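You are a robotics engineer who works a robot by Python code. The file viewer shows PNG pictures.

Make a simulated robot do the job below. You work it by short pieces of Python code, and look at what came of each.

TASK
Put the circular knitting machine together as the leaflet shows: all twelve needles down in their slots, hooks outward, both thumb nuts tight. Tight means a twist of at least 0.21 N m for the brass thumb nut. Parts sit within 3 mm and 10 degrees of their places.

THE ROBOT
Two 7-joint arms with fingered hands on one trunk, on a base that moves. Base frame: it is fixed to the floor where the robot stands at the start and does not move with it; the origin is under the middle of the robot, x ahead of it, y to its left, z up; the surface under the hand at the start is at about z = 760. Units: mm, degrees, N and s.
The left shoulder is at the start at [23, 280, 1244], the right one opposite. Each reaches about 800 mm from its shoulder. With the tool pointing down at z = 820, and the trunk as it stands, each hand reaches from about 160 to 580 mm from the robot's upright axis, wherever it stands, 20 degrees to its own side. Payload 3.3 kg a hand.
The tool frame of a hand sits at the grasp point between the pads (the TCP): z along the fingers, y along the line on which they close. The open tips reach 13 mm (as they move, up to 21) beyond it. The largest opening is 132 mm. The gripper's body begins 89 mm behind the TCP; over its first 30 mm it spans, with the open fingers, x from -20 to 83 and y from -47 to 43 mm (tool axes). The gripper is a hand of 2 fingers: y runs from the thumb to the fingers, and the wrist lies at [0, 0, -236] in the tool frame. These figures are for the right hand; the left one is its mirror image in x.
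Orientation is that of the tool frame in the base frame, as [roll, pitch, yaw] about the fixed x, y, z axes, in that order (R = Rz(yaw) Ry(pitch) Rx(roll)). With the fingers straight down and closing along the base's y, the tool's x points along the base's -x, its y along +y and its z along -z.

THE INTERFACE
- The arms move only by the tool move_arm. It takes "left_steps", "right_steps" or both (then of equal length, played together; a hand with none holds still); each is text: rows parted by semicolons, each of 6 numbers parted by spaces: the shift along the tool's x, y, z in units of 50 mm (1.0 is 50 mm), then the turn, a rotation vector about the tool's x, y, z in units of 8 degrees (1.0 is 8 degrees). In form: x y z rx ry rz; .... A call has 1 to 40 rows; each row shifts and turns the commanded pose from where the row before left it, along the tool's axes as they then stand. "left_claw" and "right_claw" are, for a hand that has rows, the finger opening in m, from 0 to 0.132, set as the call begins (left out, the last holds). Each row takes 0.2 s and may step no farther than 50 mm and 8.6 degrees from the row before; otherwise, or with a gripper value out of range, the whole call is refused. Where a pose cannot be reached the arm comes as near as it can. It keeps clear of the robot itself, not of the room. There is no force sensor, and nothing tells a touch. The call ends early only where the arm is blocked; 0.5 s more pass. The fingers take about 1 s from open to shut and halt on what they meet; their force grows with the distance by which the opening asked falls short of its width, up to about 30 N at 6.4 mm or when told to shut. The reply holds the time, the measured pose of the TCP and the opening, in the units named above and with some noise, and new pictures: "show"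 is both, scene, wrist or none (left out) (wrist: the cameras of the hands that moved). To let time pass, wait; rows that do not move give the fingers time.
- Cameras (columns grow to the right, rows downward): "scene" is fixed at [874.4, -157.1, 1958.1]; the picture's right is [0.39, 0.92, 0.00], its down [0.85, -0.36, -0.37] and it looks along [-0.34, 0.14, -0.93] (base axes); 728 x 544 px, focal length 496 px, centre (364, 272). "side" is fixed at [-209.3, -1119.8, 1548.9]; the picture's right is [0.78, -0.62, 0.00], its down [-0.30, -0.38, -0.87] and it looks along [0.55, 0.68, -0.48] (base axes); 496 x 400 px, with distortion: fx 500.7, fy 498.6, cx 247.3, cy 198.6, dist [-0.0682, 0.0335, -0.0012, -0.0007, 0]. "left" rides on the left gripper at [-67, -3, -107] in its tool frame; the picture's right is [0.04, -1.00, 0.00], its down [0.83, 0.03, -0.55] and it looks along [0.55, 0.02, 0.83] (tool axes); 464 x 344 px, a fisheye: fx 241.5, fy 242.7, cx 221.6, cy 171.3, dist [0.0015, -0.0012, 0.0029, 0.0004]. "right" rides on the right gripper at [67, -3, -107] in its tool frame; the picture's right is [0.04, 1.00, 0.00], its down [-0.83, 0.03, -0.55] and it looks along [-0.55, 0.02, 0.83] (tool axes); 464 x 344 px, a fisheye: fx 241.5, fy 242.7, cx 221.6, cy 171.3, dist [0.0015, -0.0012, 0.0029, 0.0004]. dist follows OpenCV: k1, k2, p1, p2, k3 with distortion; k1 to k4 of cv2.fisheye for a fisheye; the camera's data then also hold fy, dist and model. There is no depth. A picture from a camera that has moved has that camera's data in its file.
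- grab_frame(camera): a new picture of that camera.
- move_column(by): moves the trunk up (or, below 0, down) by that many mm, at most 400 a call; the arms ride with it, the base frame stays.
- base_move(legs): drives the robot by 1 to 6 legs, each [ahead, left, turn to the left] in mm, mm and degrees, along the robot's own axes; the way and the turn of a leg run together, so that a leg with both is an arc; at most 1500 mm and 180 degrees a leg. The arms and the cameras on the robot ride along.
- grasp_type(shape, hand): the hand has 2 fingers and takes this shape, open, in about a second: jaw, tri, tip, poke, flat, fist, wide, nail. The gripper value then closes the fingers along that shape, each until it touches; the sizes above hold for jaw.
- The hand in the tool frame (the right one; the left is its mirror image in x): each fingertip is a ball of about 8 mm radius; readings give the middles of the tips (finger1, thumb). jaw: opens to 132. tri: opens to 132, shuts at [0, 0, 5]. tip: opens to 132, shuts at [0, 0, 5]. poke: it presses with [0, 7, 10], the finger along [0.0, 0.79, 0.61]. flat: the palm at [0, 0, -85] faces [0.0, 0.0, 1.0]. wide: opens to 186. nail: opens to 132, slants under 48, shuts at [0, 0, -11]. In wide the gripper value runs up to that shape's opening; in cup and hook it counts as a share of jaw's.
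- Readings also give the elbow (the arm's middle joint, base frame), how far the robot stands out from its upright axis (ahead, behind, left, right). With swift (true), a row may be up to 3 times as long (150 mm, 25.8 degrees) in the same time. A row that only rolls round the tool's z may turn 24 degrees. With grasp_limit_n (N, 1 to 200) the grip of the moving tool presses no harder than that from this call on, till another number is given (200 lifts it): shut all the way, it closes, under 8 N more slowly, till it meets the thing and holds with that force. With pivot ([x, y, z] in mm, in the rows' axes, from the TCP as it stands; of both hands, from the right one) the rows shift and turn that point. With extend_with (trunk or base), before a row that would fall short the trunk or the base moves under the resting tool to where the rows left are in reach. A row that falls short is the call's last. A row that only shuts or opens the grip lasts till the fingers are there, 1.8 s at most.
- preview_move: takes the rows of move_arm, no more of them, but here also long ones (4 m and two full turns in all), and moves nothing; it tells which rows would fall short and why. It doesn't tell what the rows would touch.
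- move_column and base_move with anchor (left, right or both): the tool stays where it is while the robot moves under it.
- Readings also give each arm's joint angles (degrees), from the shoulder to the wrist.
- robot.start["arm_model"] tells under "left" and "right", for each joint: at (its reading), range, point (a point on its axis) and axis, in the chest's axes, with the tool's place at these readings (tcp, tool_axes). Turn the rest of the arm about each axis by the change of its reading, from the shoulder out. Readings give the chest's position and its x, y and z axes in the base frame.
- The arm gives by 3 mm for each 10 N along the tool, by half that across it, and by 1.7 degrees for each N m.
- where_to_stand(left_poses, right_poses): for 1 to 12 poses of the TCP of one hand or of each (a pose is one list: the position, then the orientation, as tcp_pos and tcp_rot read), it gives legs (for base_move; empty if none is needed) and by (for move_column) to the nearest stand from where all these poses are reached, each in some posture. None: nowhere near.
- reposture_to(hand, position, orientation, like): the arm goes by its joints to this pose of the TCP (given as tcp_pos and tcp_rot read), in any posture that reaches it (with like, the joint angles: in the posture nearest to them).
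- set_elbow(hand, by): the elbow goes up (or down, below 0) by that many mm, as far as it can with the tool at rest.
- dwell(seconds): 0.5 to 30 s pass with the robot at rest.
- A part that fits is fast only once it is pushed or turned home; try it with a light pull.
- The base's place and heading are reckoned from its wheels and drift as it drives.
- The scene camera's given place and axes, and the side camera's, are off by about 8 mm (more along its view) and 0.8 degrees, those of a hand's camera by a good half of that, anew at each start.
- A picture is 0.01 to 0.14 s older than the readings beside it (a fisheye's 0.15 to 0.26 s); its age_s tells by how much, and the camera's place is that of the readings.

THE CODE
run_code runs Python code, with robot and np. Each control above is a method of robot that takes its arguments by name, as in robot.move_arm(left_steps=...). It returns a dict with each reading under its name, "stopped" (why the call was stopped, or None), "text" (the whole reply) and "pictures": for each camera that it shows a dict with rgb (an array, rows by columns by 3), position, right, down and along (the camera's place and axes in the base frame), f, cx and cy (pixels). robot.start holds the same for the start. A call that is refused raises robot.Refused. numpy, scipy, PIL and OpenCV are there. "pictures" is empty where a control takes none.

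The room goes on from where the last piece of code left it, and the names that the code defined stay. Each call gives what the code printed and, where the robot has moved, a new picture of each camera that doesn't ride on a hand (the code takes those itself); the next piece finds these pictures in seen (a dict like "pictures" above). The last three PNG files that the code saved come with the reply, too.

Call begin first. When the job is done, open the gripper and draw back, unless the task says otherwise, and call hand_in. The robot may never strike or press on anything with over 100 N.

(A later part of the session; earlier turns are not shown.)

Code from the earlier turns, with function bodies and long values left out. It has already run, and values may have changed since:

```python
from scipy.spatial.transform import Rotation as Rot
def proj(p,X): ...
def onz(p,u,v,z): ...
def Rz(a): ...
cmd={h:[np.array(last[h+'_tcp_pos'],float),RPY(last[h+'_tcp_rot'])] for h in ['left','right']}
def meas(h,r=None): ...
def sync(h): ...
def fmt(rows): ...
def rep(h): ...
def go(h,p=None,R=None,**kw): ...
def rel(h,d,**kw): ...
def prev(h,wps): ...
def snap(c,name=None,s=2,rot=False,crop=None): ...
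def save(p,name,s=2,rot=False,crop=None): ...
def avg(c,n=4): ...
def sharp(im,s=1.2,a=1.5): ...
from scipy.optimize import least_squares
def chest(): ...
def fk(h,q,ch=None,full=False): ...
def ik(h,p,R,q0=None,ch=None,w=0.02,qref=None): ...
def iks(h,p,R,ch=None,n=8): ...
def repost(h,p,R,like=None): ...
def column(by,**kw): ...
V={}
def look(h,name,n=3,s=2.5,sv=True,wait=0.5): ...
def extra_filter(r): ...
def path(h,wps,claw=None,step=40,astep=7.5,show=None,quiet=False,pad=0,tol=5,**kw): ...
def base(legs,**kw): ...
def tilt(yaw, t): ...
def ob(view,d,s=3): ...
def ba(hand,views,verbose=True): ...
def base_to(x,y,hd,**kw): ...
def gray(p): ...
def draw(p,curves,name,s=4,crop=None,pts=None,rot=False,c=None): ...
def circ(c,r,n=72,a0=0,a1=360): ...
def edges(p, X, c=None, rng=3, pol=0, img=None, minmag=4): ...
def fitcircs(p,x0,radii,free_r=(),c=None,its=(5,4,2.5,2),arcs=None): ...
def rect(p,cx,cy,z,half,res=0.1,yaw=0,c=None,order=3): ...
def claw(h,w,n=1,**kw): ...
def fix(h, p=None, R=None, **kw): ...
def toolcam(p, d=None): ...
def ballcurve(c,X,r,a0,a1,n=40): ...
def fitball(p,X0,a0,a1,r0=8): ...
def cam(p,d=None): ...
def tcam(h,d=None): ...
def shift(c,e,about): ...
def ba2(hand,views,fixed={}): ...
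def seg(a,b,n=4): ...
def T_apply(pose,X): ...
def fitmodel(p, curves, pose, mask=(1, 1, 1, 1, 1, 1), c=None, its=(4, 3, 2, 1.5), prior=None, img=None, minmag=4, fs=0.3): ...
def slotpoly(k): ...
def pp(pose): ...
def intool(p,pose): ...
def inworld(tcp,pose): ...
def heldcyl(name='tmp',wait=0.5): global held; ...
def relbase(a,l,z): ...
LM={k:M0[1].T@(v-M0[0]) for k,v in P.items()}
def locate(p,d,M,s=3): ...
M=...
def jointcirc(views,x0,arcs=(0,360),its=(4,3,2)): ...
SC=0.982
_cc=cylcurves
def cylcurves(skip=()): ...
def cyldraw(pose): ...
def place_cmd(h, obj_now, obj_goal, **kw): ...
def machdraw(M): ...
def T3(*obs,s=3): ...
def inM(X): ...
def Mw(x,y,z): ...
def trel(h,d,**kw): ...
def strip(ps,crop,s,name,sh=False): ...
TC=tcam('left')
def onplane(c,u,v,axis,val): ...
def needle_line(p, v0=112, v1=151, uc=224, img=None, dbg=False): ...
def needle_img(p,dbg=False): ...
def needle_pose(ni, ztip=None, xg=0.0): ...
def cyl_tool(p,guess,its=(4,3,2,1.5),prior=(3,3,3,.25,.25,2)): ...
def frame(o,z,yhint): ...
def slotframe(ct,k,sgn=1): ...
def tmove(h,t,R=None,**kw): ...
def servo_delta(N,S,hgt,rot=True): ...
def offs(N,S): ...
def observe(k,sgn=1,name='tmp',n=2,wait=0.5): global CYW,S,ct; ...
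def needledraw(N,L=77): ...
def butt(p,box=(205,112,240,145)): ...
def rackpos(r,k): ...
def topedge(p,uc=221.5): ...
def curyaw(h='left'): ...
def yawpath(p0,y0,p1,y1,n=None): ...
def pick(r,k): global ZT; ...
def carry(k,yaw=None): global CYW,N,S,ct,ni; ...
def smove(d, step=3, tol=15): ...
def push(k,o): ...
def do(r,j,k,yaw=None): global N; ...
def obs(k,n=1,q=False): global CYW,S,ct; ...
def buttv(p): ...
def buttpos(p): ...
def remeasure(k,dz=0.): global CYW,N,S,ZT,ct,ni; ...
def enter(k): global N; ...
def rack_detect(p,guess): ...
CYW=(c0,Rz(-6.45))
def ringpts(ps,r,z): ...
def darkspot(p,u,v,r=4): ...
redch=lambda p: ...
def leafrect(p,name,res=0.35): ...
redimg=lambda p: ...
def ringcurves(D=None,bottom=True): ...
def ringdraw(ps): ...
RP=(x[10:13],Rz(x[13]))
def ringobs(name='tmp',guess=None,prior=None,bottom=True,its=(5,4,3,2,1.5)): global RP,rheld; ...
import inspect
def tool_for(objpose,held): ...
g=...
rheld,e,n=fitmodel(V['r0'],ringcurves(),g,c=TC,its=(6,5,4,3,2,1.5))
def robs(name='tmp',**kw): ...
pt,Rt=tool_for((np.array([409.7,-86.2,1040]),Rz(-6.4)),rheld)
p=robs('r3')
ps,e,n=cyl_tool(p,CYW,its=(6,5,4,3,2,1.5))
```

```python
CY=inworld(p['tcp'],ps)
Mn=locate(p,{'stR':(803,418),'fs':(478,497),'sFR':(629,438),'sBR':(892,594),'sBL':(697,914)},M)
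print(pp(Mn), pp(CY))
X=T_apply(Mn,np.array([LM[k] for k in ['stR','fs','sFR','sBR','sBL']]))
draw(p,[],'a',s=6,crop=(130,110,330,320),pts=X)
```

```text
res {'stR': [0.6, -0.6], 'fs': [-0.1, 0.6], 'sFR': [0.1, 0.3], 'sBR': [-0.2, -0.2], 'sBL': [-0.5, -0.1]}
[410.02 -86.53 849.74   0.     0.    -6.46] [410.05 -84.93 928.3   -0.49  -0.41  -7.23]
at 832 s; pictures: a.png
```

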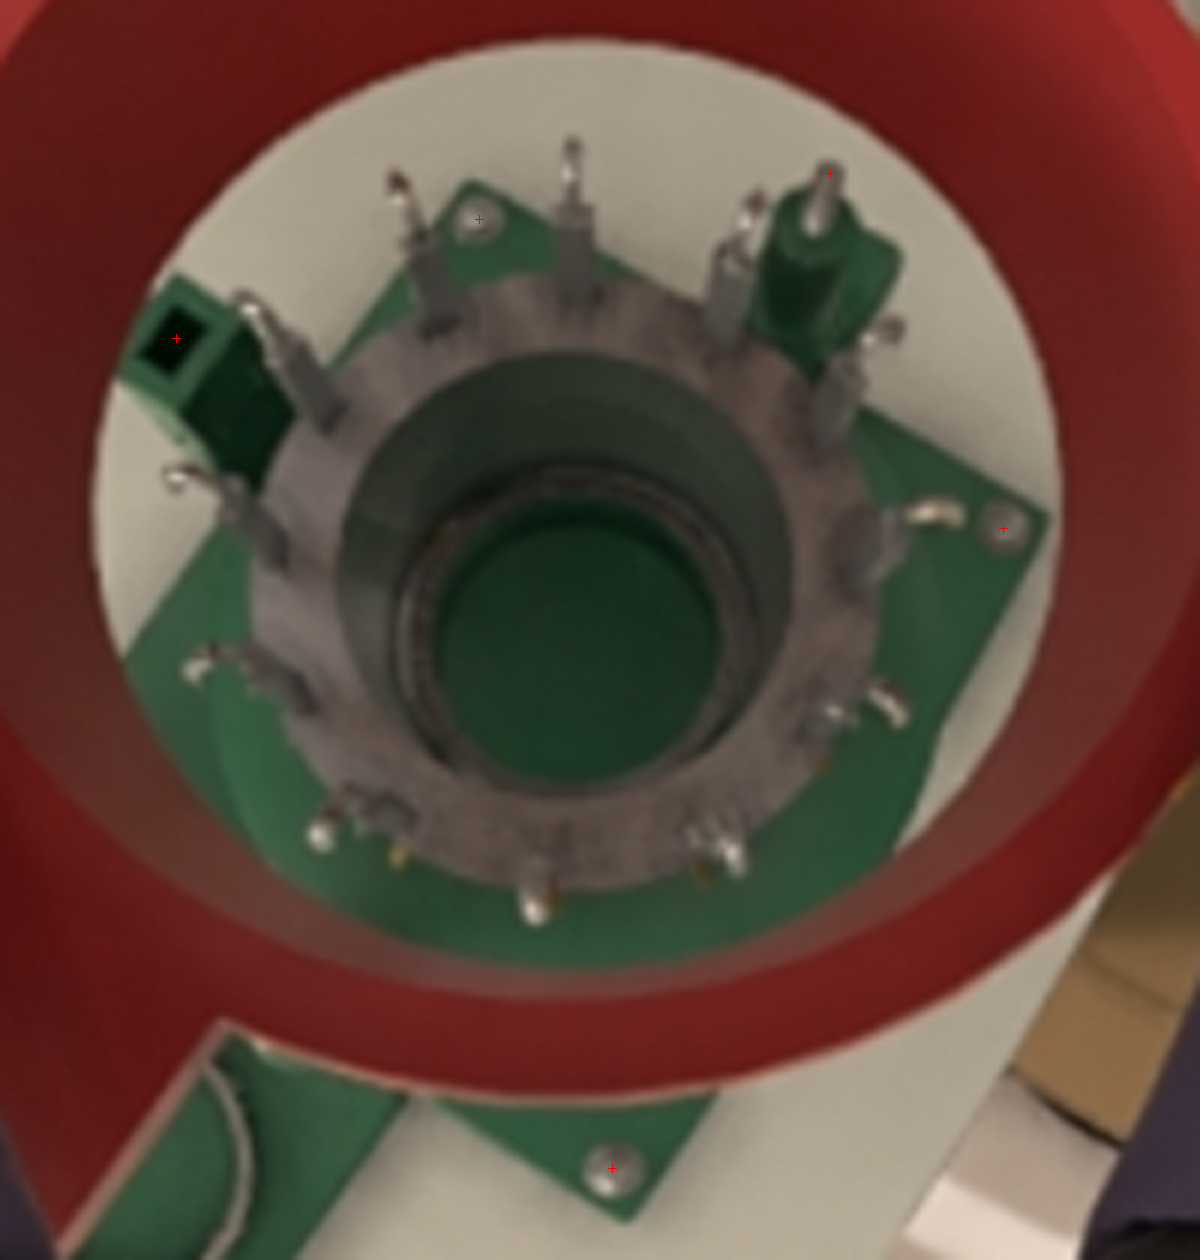

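```python
def locate_tool(p,d,M,s=3,ptilt=.2):
    ks=list(d);uv=np.array([[(d[k][0]+.5)/s-.5,(d[k][1]+.5)/s-.5] for k in ks]);X=np.array([LM[k] for k in ks])
    mk=lambda x:intool(p,(M[0]+x[:3],Rot.from_rotvec(np.radians(x[3:])).as_matrix()@M[1]))
    r=least_squares(lambda x:np.r_[(proj(TC,T_apply(mk(x),X))-uv).ravel(),x[3:5]/ptilt*.3],np.zeros(6),loss='soft_l1',f_scale=.5)
    print('res',dict(zip(ks,r.fun[:-2].reshape(-1,2).round(1).tolist())));return inworld(p['tcp'],mk(r.x))
k=lambda u,v:((130+(u+.5)/6)*3-.5,(110+(v+.5)/6)*3-.5)
Mt=locate_tool(p,{'stR':k(829,173),'fs':k(174,339),'sFR':k(478,217),'sBR':k(1003,528),'sBL':k(613,1168)},M)
print(pp(Mt),T_apply(Mt,np.array([[0,0,77.3]])),pp(CY))
def cyl_circ(p,guess,its=(4,3,2,1.5),prior=(3,3,3,.2,.2,.01)):
    # circles only; yaw is kept
    cs=[(SC*circ([0,0,0],36,60),0),(SC*circ([0,0,0],50,96),0)]
    # keep the outer circle between the needles
    X=cs[1][0];a=(np.degrees(np.arctan2(X[:,1],X[:,0]))%30)
    return fitmodel(p,cs,intool(p,guess),c=TC,its=its,prior=(3,3,3,.2,.2,.2),minmag=3)
ps2,e,n=cyl_circ(p,(CY[0],Rz(-6.45)));print(pp(inworld(p['tcp'],ps2)),e,n)
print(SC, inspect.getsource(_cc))
```

```text
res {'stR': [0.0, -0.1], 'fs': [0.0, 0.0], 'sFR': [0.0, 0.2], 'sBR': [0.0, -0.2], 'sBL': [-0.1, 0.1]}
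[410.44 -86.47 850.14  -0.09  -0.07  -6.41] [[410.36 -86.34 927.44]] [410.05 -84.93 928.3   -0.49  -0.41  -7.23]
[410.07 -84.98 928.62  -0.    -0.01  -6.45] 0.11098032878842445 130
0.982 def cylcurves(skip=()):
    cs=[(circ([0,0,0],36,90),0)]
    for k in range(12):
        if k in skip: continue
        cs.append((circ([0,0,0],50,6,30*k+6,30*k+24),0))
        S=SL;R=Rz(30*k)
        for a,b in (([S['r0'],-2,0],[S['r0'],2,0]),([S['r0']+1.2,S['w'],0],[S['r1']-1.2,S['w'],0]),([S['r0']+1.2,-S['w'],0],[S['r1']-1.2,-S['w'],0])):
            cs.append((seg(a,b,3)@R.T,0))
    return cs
at 832 s; pictures: none, as the robot has not moved
```

```python
MT=Mt
GO=np.array([410.3,-86.0]);YAW=-6.43
def ring_to(z,gain=1.0,xy=None,yaw=None,step=8,tol=6):
    xy=GO if xy is None else xy; yaw=YAW if yaw is None else yaw
    # correction of the commanded pose from the measured ring pose
    goal=(np.r_[xy,z],Rz(yaw))
    dR=Rot.from_matrix(goal[1]@RP[1].T).as_rotvec()*gain;dR=Rot.from_rotvec(dR).as_matrix()
    d=goal[0]-RP[0];d[:2]*=gain
    pc,Rc=cmd['left']
    pm,Rm=meas('left')
    pn=pc+d+(dR@(pm-RP[0])-(pm-RP[0]))
    return go('left',pn,dR@Rc,step=step,tol=tol)
ring_to(1027)
p=robs('r4')
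ps2,e,n=cyl_circ(p,(CY[0],Rz(-6.45)));print(pp(inworld(p['tcp'],ps2)),e,n)
X=T_apply(intool(p,MT),np.array([LM[k] for k in ['stR','fs','sFR','sBR','sBL','stL']]))
draw(p,[],'a',s=6,crop=(130,110,330,320),pts=X,c=TC)
```

```text
left pos [ 409.8  -82.1 1015.3] rot [179.   54.9 117.6] err [-0.58  0.49 -0.85] aerr [ 0.03 -0.12 -0.14] open 126.9 q [ 28.  55. -23. 103. -58.   1. 144.] t 833.8
ring world [ 411.71  -86.56 1026.56    0.26   -0.06   -6.31] tool [-11.94  -0.28  -2.6 ] 0.11 260 126.9 [[-0.7, 68.7, 6.3], [-0.3, -70.0, 5.1]]
[410.39 -84.86 928.09  -0.03  -0.08  -6.45] 0.11396079923938537 129
at 834 s; pictures: scene, side, a.png
```

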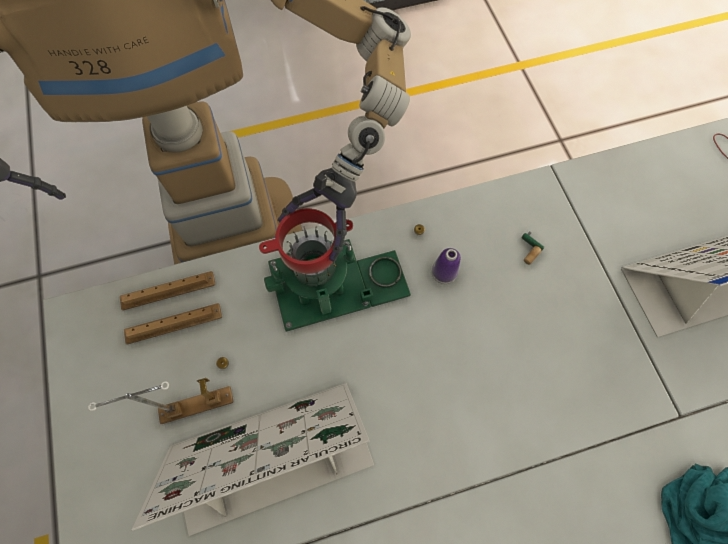

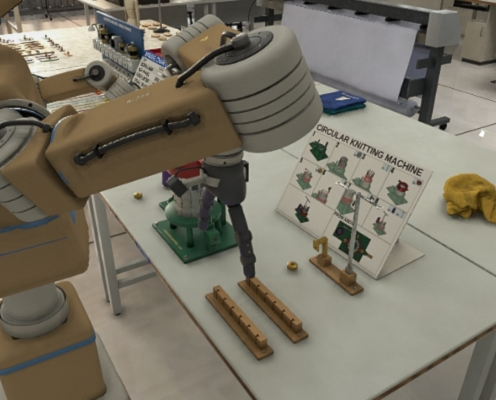

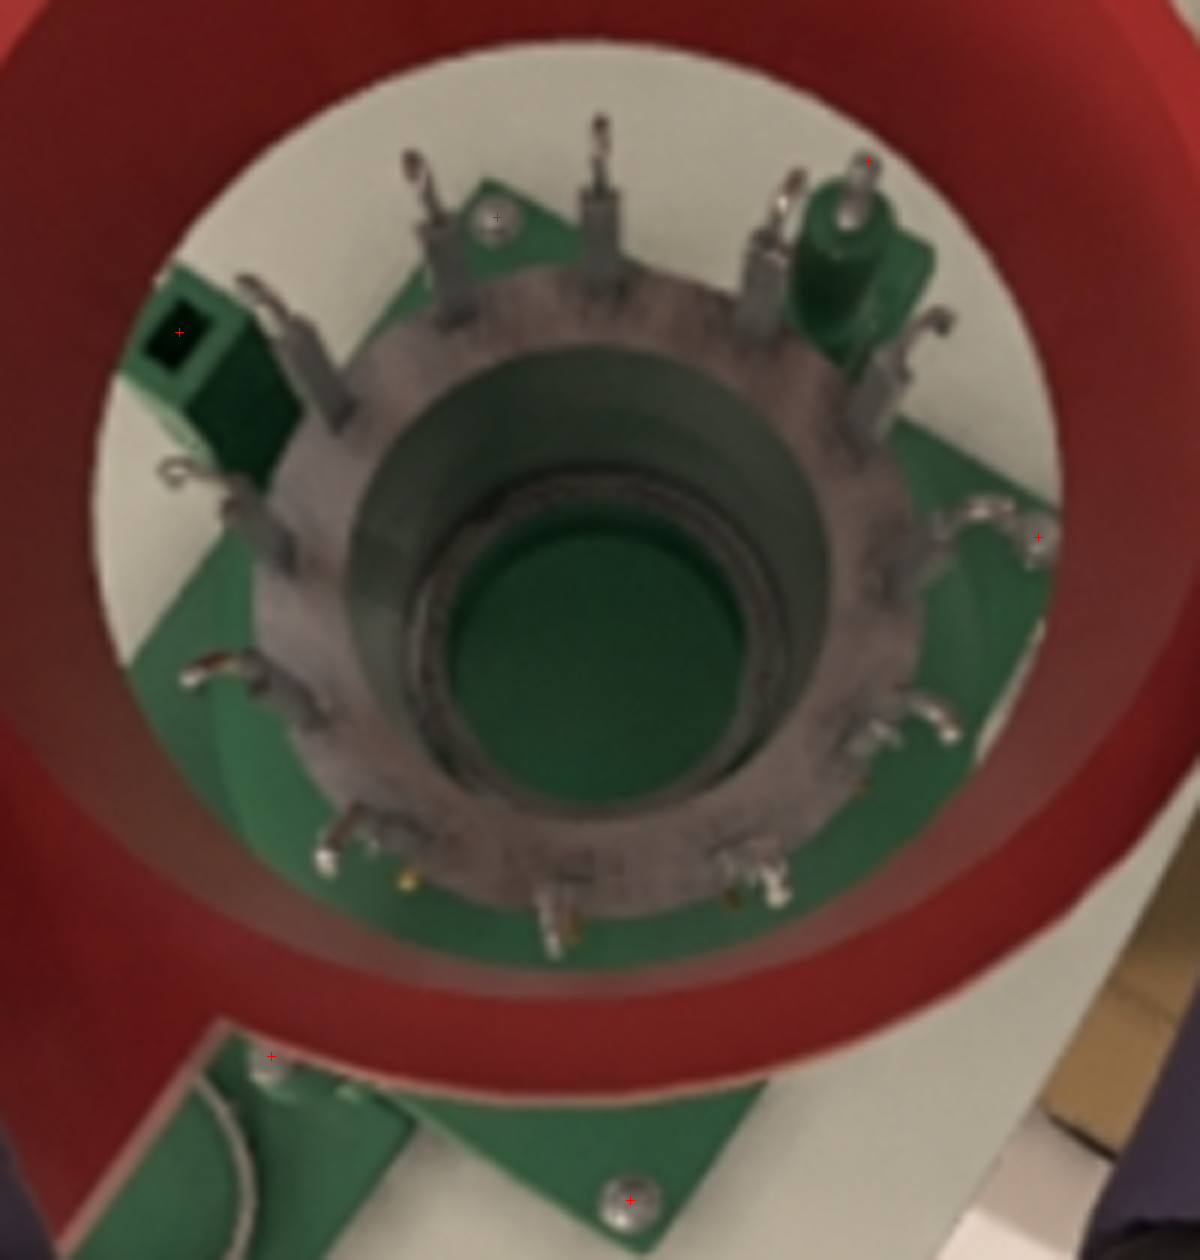

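```python
p=look('left','r4b',n=4,sv=False)
X=T_apply(intool(p,MT),np.array([LM[k] for k in ['stR','stL']]))
uv=proj(TC,X);print(uv)
ims=[]
for (u,v),x,kk in zip(uv,X,['stR','stL']):
    u=int(u);v=int(v)
    cs=[T_apply(intool(p,MT),circ(LM[kk],2.9)),T_apply(intool(p,MT),circ(LM[kk]-[0,0,17.5],2.9)),T_apply(intool(p,MT),circ(LM[kk]-[0,0,17.5],10))]
    ims.append(np.vstack([draw(p,[],None,s=14,crop=(u-20,v-15,u+20,v+25),c=TC),draw(p,cs,None,s=14,crop=(u-20,v-15,u+20,v+25),c=TC)]))
save(np.hstack(ims),'a',1)
```

```text
[[274.27 136.37]
 [174.79 285.58]]
at 835 s; pictures: scene, side, a.png
```

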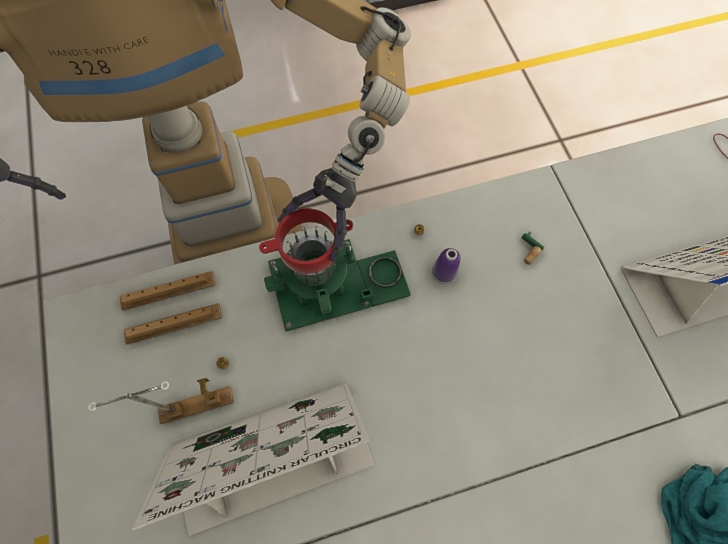

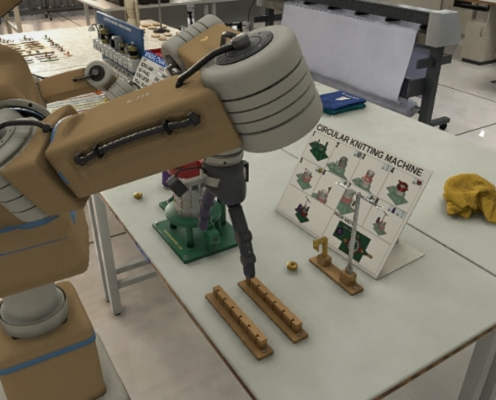

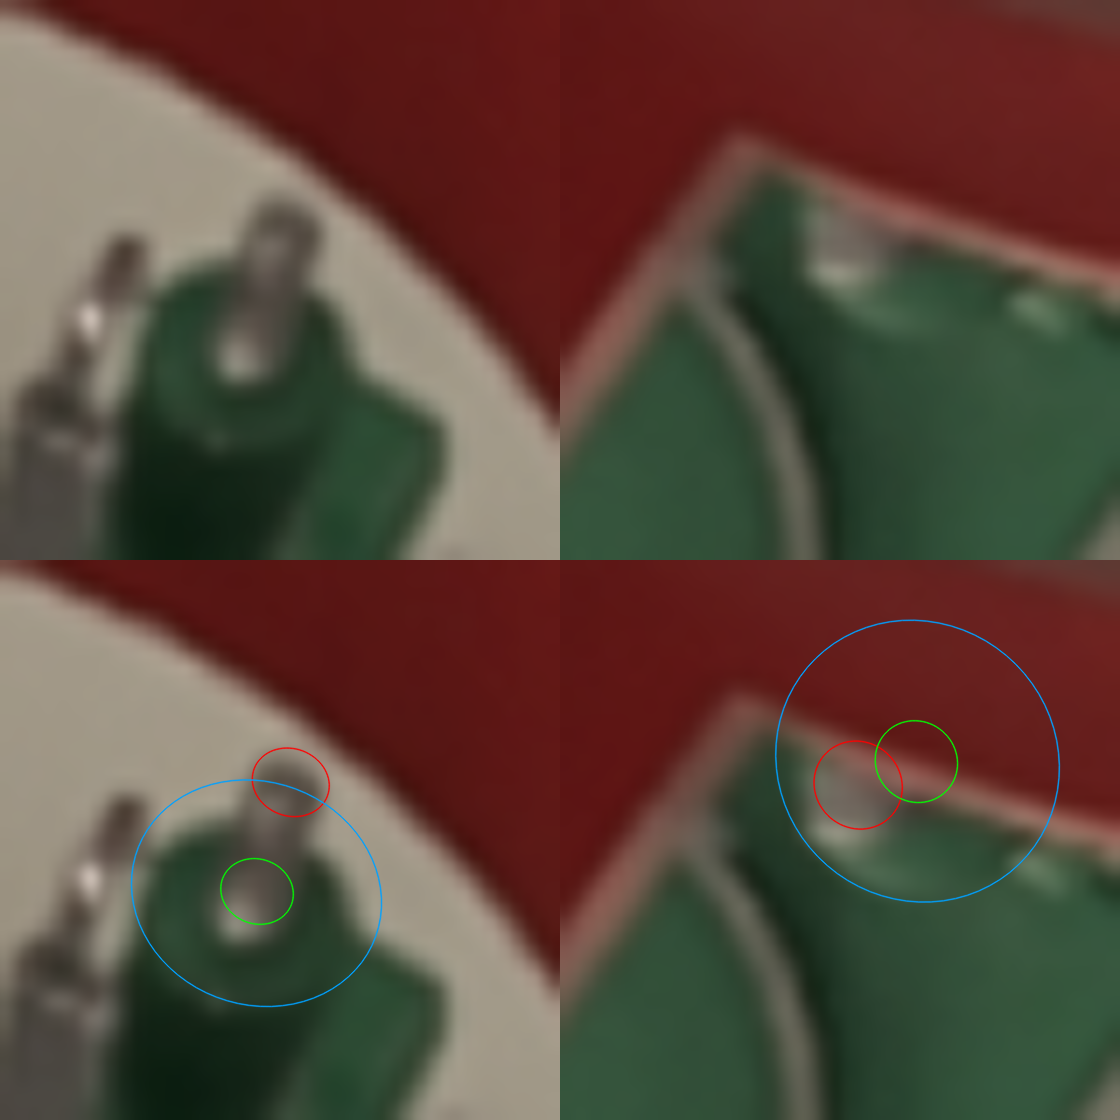

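```python
ps2,e,n=cyl_circ(p,(CY[0],Rz(-6.45)));C=inworld(p['tcp'],ps2);print(pp(C),e,n)
def tool2w_cam(p):
    pm,Rm=p['tcp'];c=dict(TC)
    c['position']=pm+Rm@TC['position']
    for kk in ('right','down','along'): c[kk]=Rm@TC[kk]
    return c
cw=tool2w_cam(p)
uvs=[(254+(281+.5)/14-.5,121+(795-560+.5)/14-.5),(154+(848-560+.5)/14-.5,270+(806-560+.5)/14-.5)]
for z in (913,914.2,915.5):
    S=np.array([onz(cw,u,v,z) for u,v in uvs]);d=S[1]-S[0]
    print(z,S.mean(0),np.linalg.norm(d),np.degrees(np.arctan2(d[1],d[0]))-90)
```

```text
[410.43 -84.9  928.02   0.01  -0.07  -6.45] 0.13220326671097538 128
913 [410.58 -85.51 913.  ] 175.66280482215757 -6.224677590473448
914.2 [410.45 -85.29 914.2 ] 174.69806189805576 -6.2246775904734335
915.5 [410.3  -85.04 915.5 ] 173.6529237302788 -6.224677590473448
at 835 s; pictures: none, as the robot has not moved
```

```python
YAW=-6.33;CYW=C
def ring_look(name='tmp'):
    global CYW,GO
    p=robs(name,bottom=BOT)
    ps2,e,n=cyl_circ(p,(CYW[0],Rz(-6.45)));C=inworld(p['tcp'],ps2)
    GO=C[0][:2]+[0,-0.25]
    print('   cyl',pp(C),round(e,2),n,'| ring-goal',(RP[0][:2]-GO).round(2),'h',round(RP[0][2]-C[0][2]+927.5,2))
    p['cy']=ps2;p['ring']=rheld
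    return p
BOT=True
GO=C[0][:2]+[0,-0.25]
ring_to(1022,gain=.7);p=ring_look()
ring_to(1005,gain=.6);p=ring_look()
ring_to(985,gain=.6);p=ring_look('r5')
draw(p,ringdraw(rheld)+cyldraw(p['cy']),'a',s=3,c=TC)
```

```text
left pos [ 407.3  -82.  1011. ] rot [178.9  54.9 117.6] err [-2.17 -0.36 -0.58] aerr [ 0.23 -0.23 -0.05] open 126.9 q [ 28.  55. -23. 102. -57.   1. 144.] t 835.3
ring world [ 409.12  -86.18 1022.28    0.28    0.05   -6.46] tool [-11.97  -0.28  -2.58] 0.11 259 126.9 [[-0.7, 68.7, 6.3], [-0.3, -70.0, 5.1]]
   cyl [408.63 -84.71 928.24   0.03  -0.05  -6.45] 0.09 122 | ring-goal [ 0.5  -1.22] h 1021.54
left pos [408.6 -80.9 994.1] rot [179.8  55.2 118.3] err [-0.57  0.04 -0.19] aerr [-0.1   0.09 -0.16] open 126.9 q [ 26.  54. -24. 100. -55.   1. 141.] t 836.8
ring world [ 409.78  -86.09 1004.5    -0.22    0.26   -6.38] tool [-11.97  -0.28  -2.56] 0.12 242 126.9 [[-0.7, 68.7, 6.3], [-0.3, -70.0, 5.1]]
   cyl [409.9  -86.06 927.79   0.03  -0.02  -6.45] 0.16 126 | ring-goal [-0.12  0.22] h 1004.21
left pos [408.9 -81.2 973.8] rot [179.9  55.3 118.4] err [-0.37 -0.15 -1.  ] aerr [-0.33  0.26 -0.17] open 126.9 q [ 24.  53. -25.  97. -53.   2. 137.] t 838.2
ring world [410.78 -85.58 985.13  -0.14   0.27  -6.29] tool [-11.91  -0.28  -2.52] 0.12 233 126.9 [[-0.7, 68.7, 6.3], [-0.3, -70.0, 5.1]]
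   cyl [410.38 -85.05 927.36   0.2    0.1   -6.45] 0.12 114 | ring-goal [ 0.4  -0.28] h 985.27
at 839 s; pictures: scene, side, a.png
```

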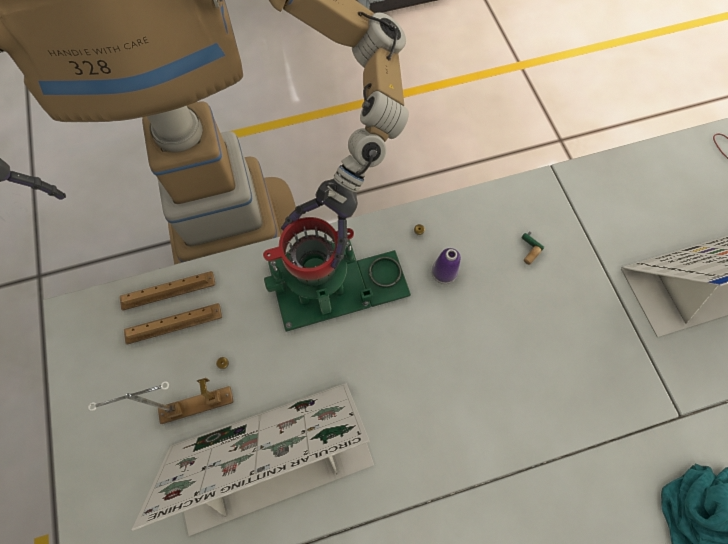

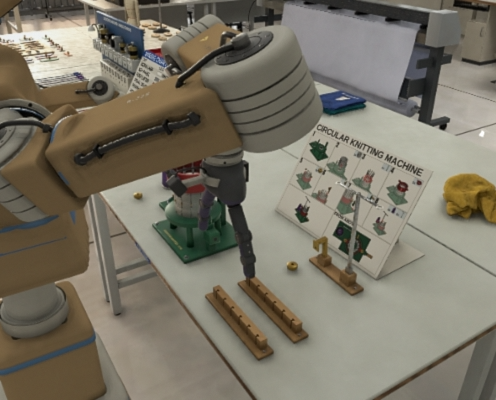

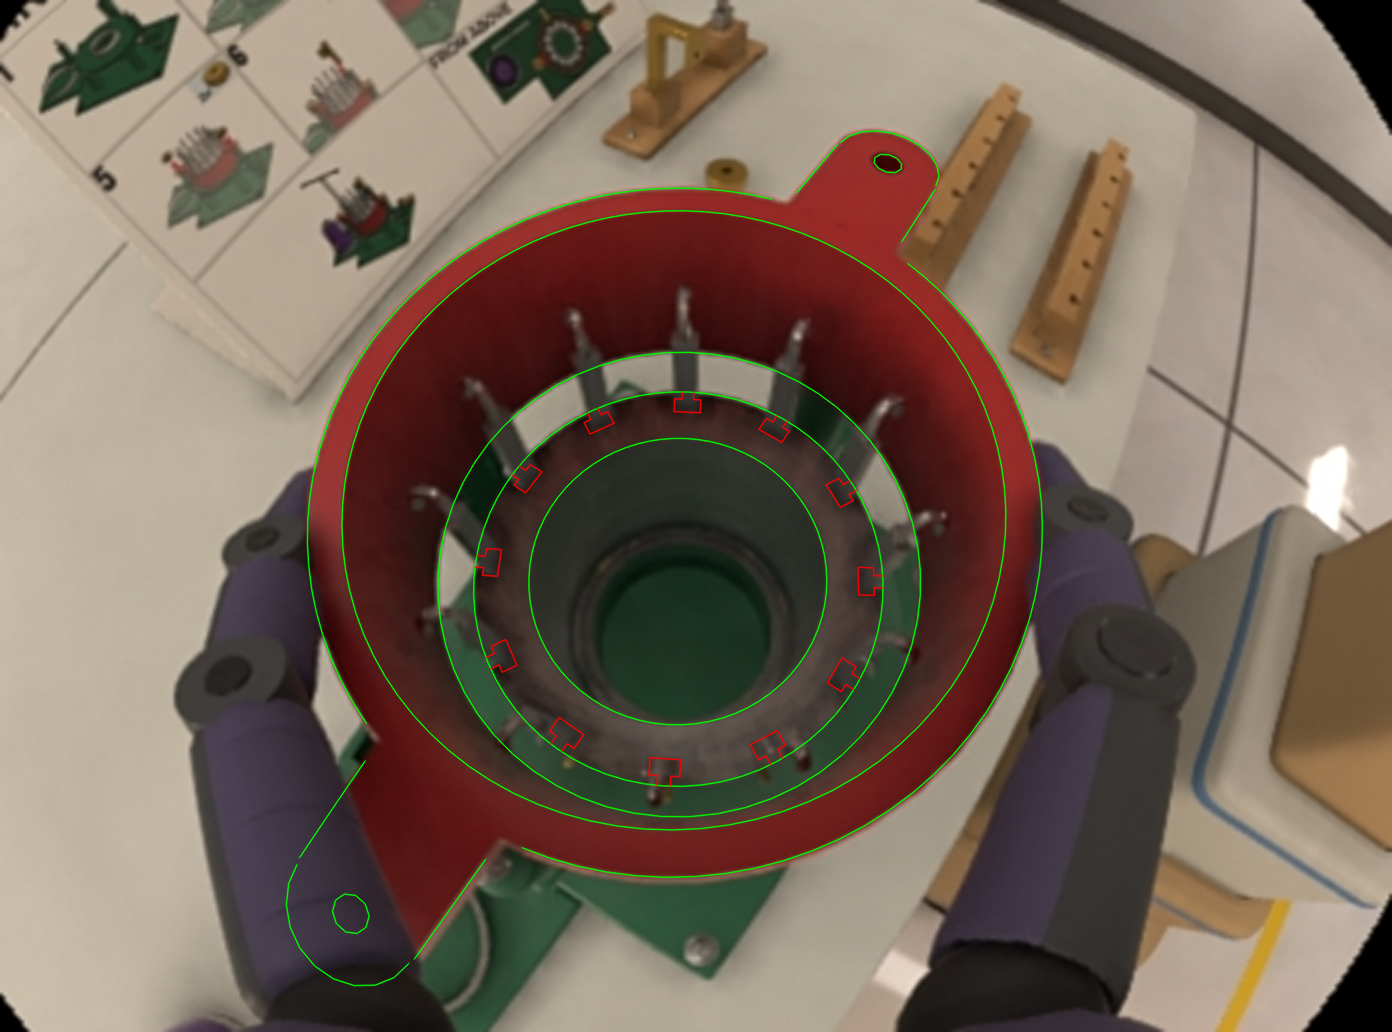

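```python
BOT=False
def ring_look(name='tmp',prior=(1,1,1,.25,.25,.25)):
    global CYW,GO
    p=robs(name,bottom=BOT,prior=prior,its=(3,2,1.5))
    ps2,e,n=cyl_circ(p,(CYW[0],Rz(-6.45)));C=inworld(p['tcp'],ps2)
    GO=C[0][:2]+[0,-0.25]
    print('   cyl',pp(C),round(e,2),n,'| ring-goal',(RP[0][:2]-GO).round(2),'h',round(RP[0][2]-C[0][2]+927.5,2))
    p['cy']=ps2;p['ring']=rheld
    return p
ring_to(965,gain=.5);p=ring_look()
ring_to(952,gain=.5);p=ring_look()
ring_to(940,gain=.5,step=4);p=ring_look('r6')
draw(p,ringdraw(rheld)+cyldraw(p['cy']),'a',s=3,c=TC)
```

```text
left pos [408.5 -81.5 954.3] rot [178.7  55.2 117.5] err [-0.6  -0.6  -0.37] aerr [ 0.03 -0.15 -0.07] open 126.9 q [ 23.  52. -26.  95. -51.   2. 134.] t 839.7
ring world [410.7  -85.94 965.55   0.42   0.02  -6.2 ] tool [-11.93  -0.22  -2.38] 0.11 188 126.9 [[-0.7, 68.7, 6.3], [-0.3, -70.0, 5.1]]
   cyl [410.8  -85.05 927.86  -0.01  -0.09  -6.45] 0.14 126 | ring-goal [-0.11 -0.64] h 965.2
left pos [407.9 -82.2 940.1] rot [178.6  55.2 117.4] err [-1.25 -1.58 -1.  ] aerr [ 0.26 -0.21 -0.02] open 126.9 q [ 22.  51. -26.  93. -50.   2. 131.] t 840.9
ring world [409.93 -86.76 951.31   0.4    0.18  -6.48] tool [-11.91  -0.2   -2.32] 0.12 184 126.9 [[-0.7, 68.7, 6.3], [-0.3, -70.0, 5.1]]
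   cyl [410.39 -86.77 926.72  -0.13   0.09  -6.43] 0.12 127 | ring-goal [-0.46  0.25] h 952.08
left pos [407.8 -82.5 929.2] rot [179.4  55.5 118.2] err [-1.59 -1.71 -0.58] aerr [-0.01  0.12  0.05] open 126.9 q [ 22.  50. -27.  90. -49.   3. 129.] t 842.2
ring world [409.83 -86.78 940.41   0.04   0.3   -6.07] tool [-11.92  -0.17  -2.28] 0.12 184 126.9 [[-0.7, 68.7, 6.3], [-0.3, -70.0, 5.1]]
   cyl [409.66 -86.   927.22  -0.13  -0.15  -6.45] 0.09 131 | ring-goal [ 0.17 -0.53] h 940.7
at 843 s; pictures: scene, side, a.png
```

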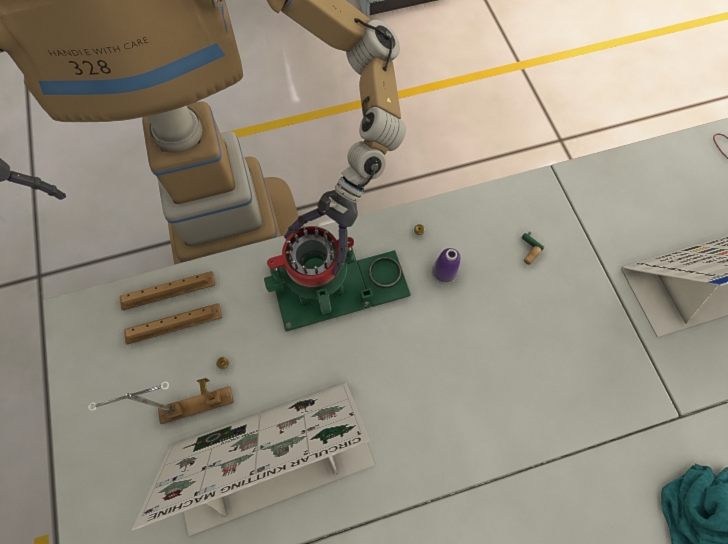

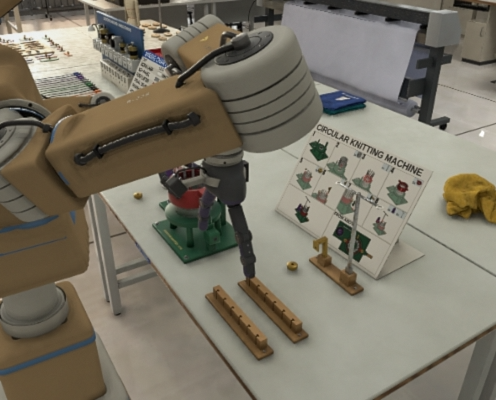

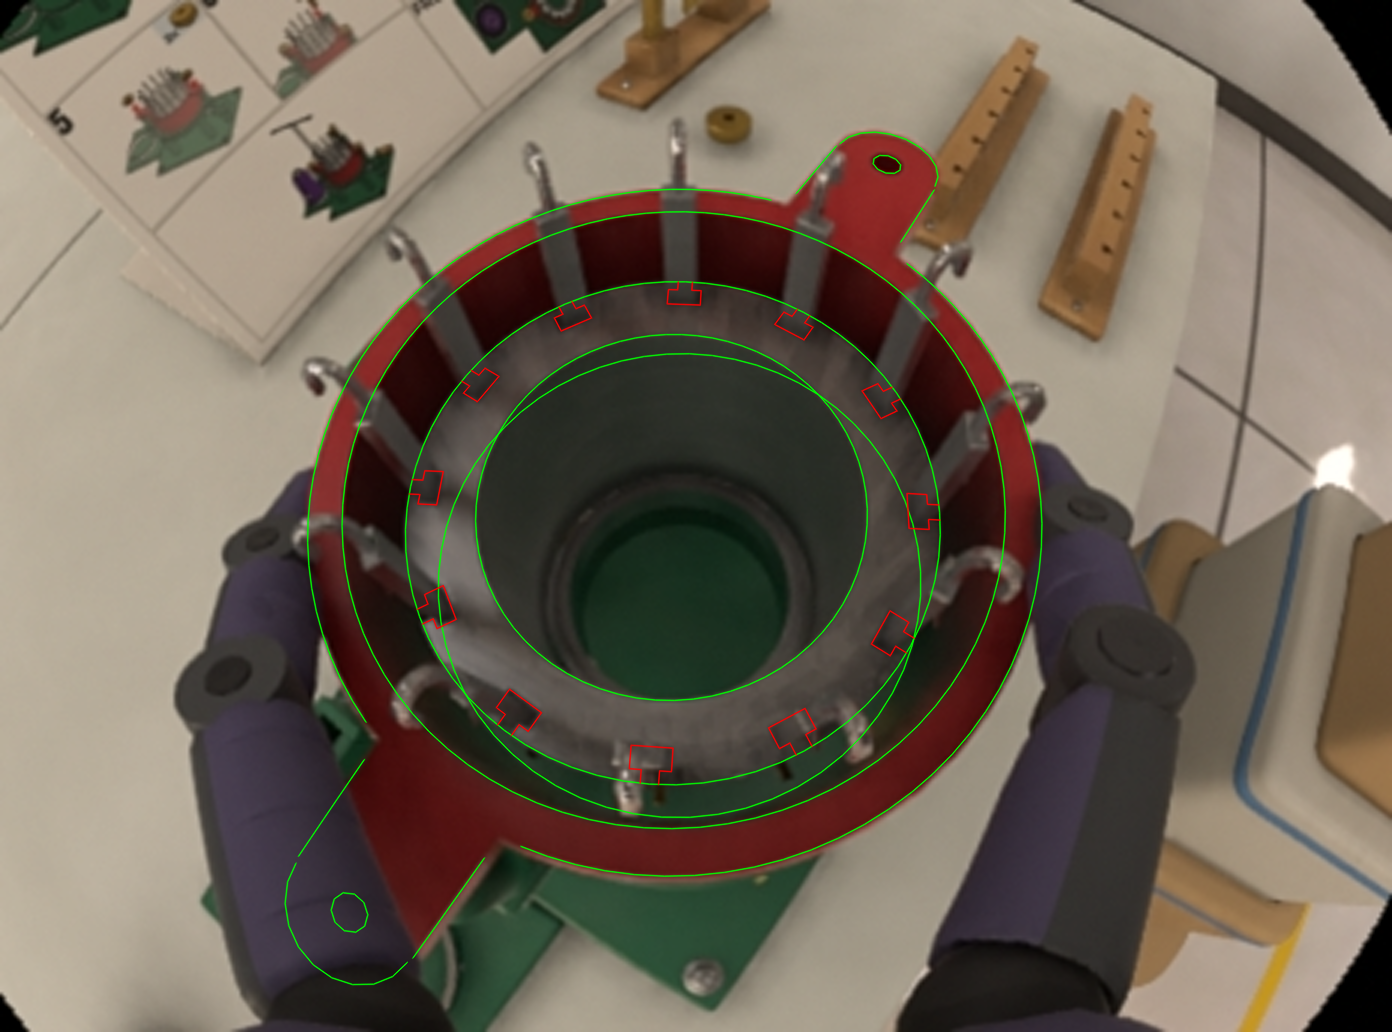

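```python
ring_to(931,gain=.5,step=4);p=ring_look()
ring_to(924,gain=.5,step=4);p=ring_look('r7')
X=T_apply(p['cy'],np.array([LM[k]-[0,0,77.4] for k in ['sBL','n2','r1','r2','ms']]))
draw(p,[],'a',s=3,c=TC,pts=X)
```

```text
left pos [408.  -83.4 919.2] rot [179.2  55.7 117.9] err [-1.34 -2.87 -1.15] aerr [-0.09  0.07  0.05] open 126.9 q [ 21.  49. -28.  88. -48.   4. 127.] t 843.6
ring world [410.26 -87.85 930.8   -0.03   0.13  -6.17] tool [-11.88  -0.18  -2.28] 0.11 181 126.9 [[-0.7, 68.7, 6.3], [-0.3, -70.0, 5.1]]
   cyl [409.77 -87.17 926.62  -0.15  -0.05  -6.45] 0.1 127 | ring-goal [ 0.49 -0.43] h 931.68
left pos [407.  -81.  914.1] rot [179.2  55.8 117.9] err [-2.12 -0.69  0.55] aerr [-0.19  0.09  0.13] open 126.9 q [ 21.  49. -28.  87. -48.   4. 126.] t 845.0
ring world [408.82 -84.76 924.88   0.     0.07  -6.15] tool [-11.85  -0.22  -2.28] 0.12 172 126.5 [[-0.7, 68.7, 6.3], [-0.3, -69.1, 5.4]]
   cyl [408.53 -84.31 927.57  -0.13  -0.    -6.45] 0.08 126 | ring-goal [ 0.29 -0.19] h 924.81
at 845 s; pictures: scene, side, a.png
```

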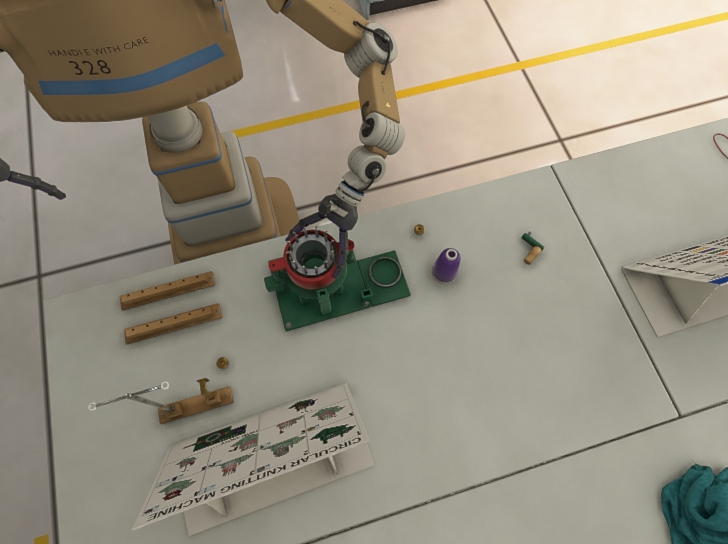

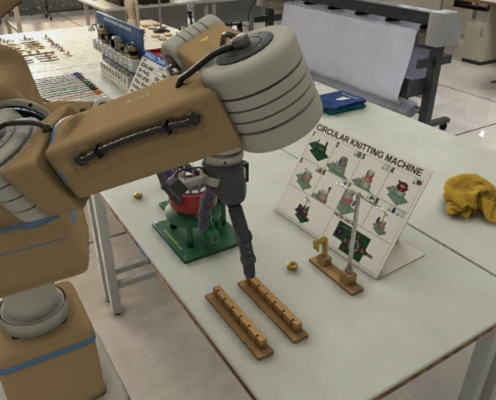

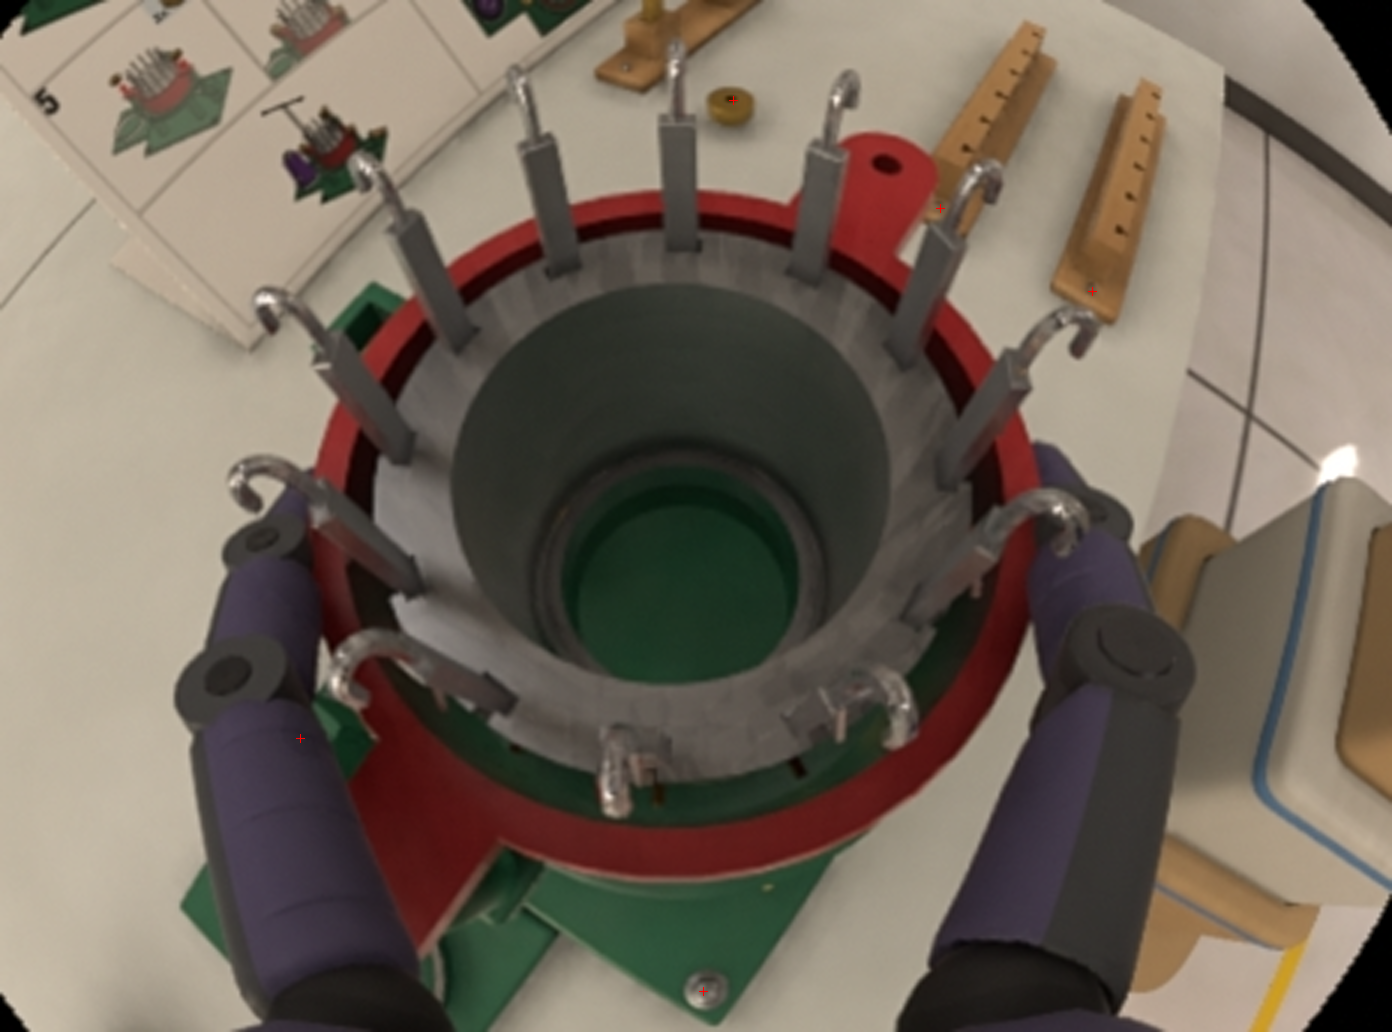

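```python
YAW=-6.2
ps_=[]
for z in (920.5,917.5,914.5):
    ring_to(z,gain=.5,step=2);p=ring_look();ps_.append(p)
strip(ps_,(265,35,325,85),8,'a')
```

```text
left pos [408.9 -81.1 908.2] rot [179.2  55.7 117.9] err [-0.08 -0.89 -0.98] aerr [-0.1   0.17  0.15] open 126.4 q [ 21.  48. -28.  86. -47.   4. 125.] t 846.4
ring world [411.14 -85.43 919.35   0.05   0.19  -6.18] tool [-11.83   0.03  -2.27] 0.16 154 126.4 [[-0.7, 68.7, 6.3], [-0.3, -69.1, 5.4]]
   cyl [411.02 -85.18 926.46   0.15   0.11  -6.45] 0.11 131 | ring-goal [ 0.13 -0.  ] h 920.4
left pos [408.  -81.4 905.4] rot [179.2  55.7 117.9] err [-0.94 -1.18 -1.92] aerr [-0.06  0.26  0.17] open 126.4 q [ 21.  48. -28.  86. -47.   5. 125.] t 847.5
ring world [410.11 -85.66 916.47   0.08   0.2   -6.19] tool [-11.85  -0.01  -2.27] 0.2 144 126.4 [[-0.7, 68.7, 6.3], [-0.3, -69.1, 5.4]]
   cyl [409.81 -85.41 925.45  -0.06  -0.01  -6.45] 0.1 128 | ring-goal [ 0.29 -0.01] h 918.52
left pos [408.8 -82.3 904. ] rot [179.2  55.7 117.9] err [-0.01 -2.08 -1.34] aerr [-0.01  0.36  0.17] open 126.4 q [ 21.  48. -28.  86. -47.   5. 125.] t 848.5
ring world [410.92 -86.74 915.24   0.24   0.07  -6.02] tool [-11.92  -0.13  -2.3 ] 0.23 131 126.4 [[-0.7, 68.7, 6.3], [-0.3, -69.1, 5.4]]
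   cyl [410.66 -86.1  925.8   -0.12  -0.12  -6.45] 0.1 126 | ring-goal [ 0.25 -0.39] h 916.93
at 849 s; pictures: scene, side, a.png
```

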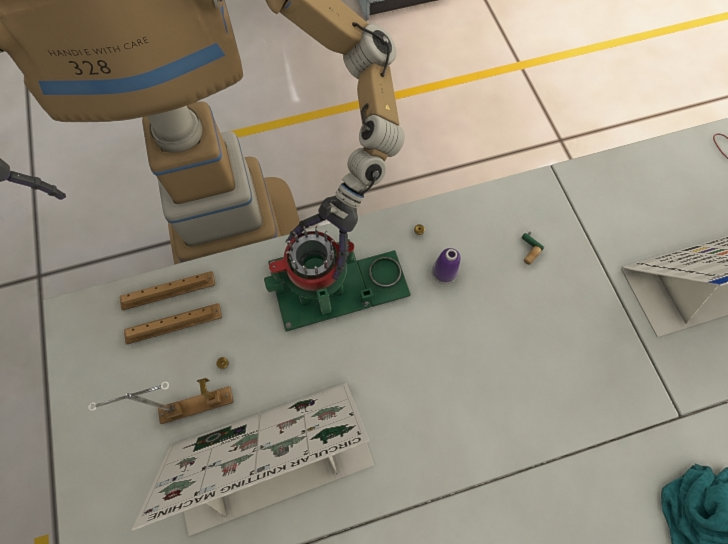

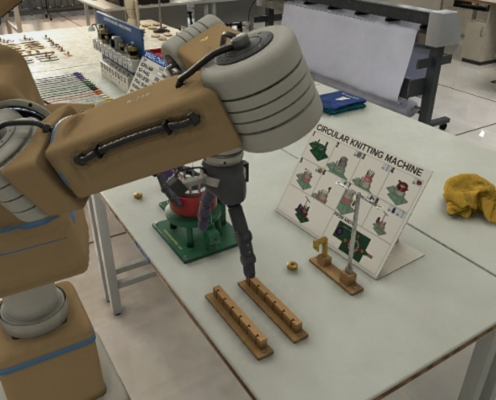

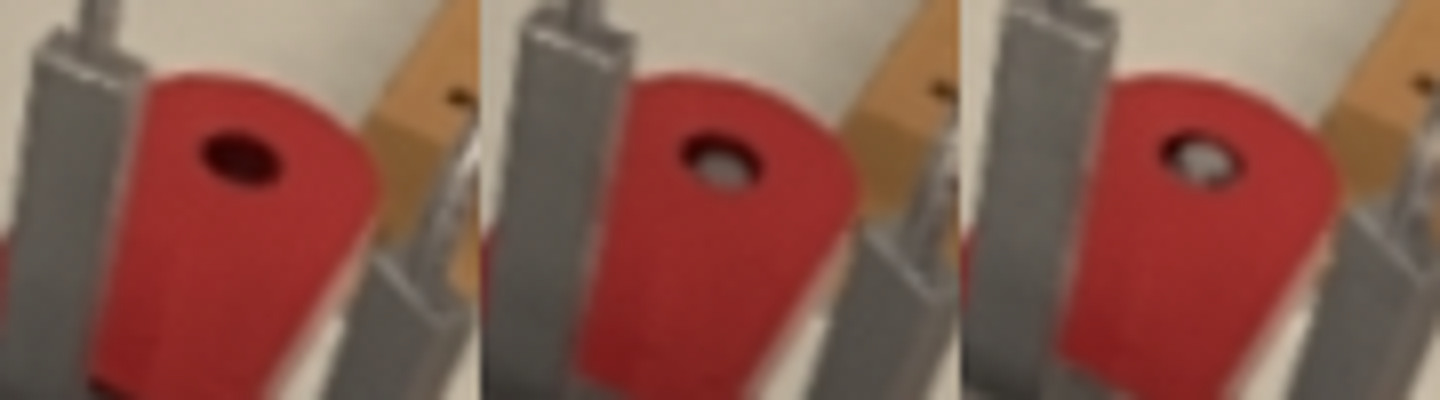

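```python
ps_=[]
for i in range(4):
    rel('left',[0,0,-3.5],step=2,tol=8);p=ring_look();ps_.append(p)
strip(ps_,(265,30,325,85),6,'a');save(p,'b',3)
```

```text
left pos [406.7 -79.9 899.4] rot [179.1  55.7 117.8] err [-2.11  0.32 -2.44] aerr [0.01 0.31 0.15] open 126.4 q [ 21.  48. -29.  85. -47.   5. 124.] t 849.7
ring world [408.69 -84.34 910.75   0.28   0.04  -6.19] tool [-11.95  -0.07  -2.27] 0.27 121 126.4 [[-0.7, 68.7, 6.3], [-0.3, -69.1, 5.4]]
   cyl [408.63 -84.25 928.08  -2.75  -5.08  -8.07] 0.23 72 | ring-goal [0.06 0.16] h 910.17
left pos [409.3 -80.9 897.5] rot [179.2  55.8 117.9] err [ 0.49 -0.68 -0.84] aerr [-0.1   0.31  0.17] open 126.4 q [ 21.  47. -29.  84. -46.   5. 123.] t 850.9
ring world [411.44 -85.31 908.77   0.36   0.1   -6.16] tool [-12.07  -0.14  -2.3 ] 0.25 107 126.4 [[-0.7, 68.7, 6.3], [-0.3, -69.1, 5.4]]
   cyl [411.19 -85.4  925.71   0.09   0.1   -6.45] 0.14 126 | ring-goal [0.24 0.34] h 910.55
left pos [408.1 -81.6 892.3] rot [179.2  55.7 117.9] err [-0.71 -1.38 -2.54] aerr [-0.01  0.36  0.17] open 126.4 q [ 21.  47. -29.  83. -46.   5. 123.] t 852.1
ring world [410.13 -86.23 903.68   0.49   0.3   -6.17] tool [-12.09  -0.16  -2.3 ] 0.24 105 126.4 [[-0.7, 68.7, 6.3], [-0.3, -69.1, 5.4]]
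   cyl [409.78 -85.83 924.44   0.1    0.08  -6.45] 0.11 125 | ring-goal [ 0.35 -0.16] h 906.74
left pos [408.4 -81.5 891.7] rot [179.2  55.8 117.8] err [-0.41 -1.28  0.36] aerr [-0.1   0.31  0.07] open 126.4 q [ 21.  47. -29.  83. -46.   6. 122.] t 853.2
ring world [410.72 -85.59 903.02  -0.03  -0.2   -6.34] tool [-12.14  -0.11  -2.44] 0.21 92 126.4 [[-0.7, 68.7, 6.3], [-0.3, -69.1, 5.4]]
   cyl [410.03 -84.95 926.19  -0.06   0.01  -6.45] 0.12 127 | ring-goal [ 0.69 -0.39] h 904.32
at 854 s; pictures: scene, side, a.png, b.png
```

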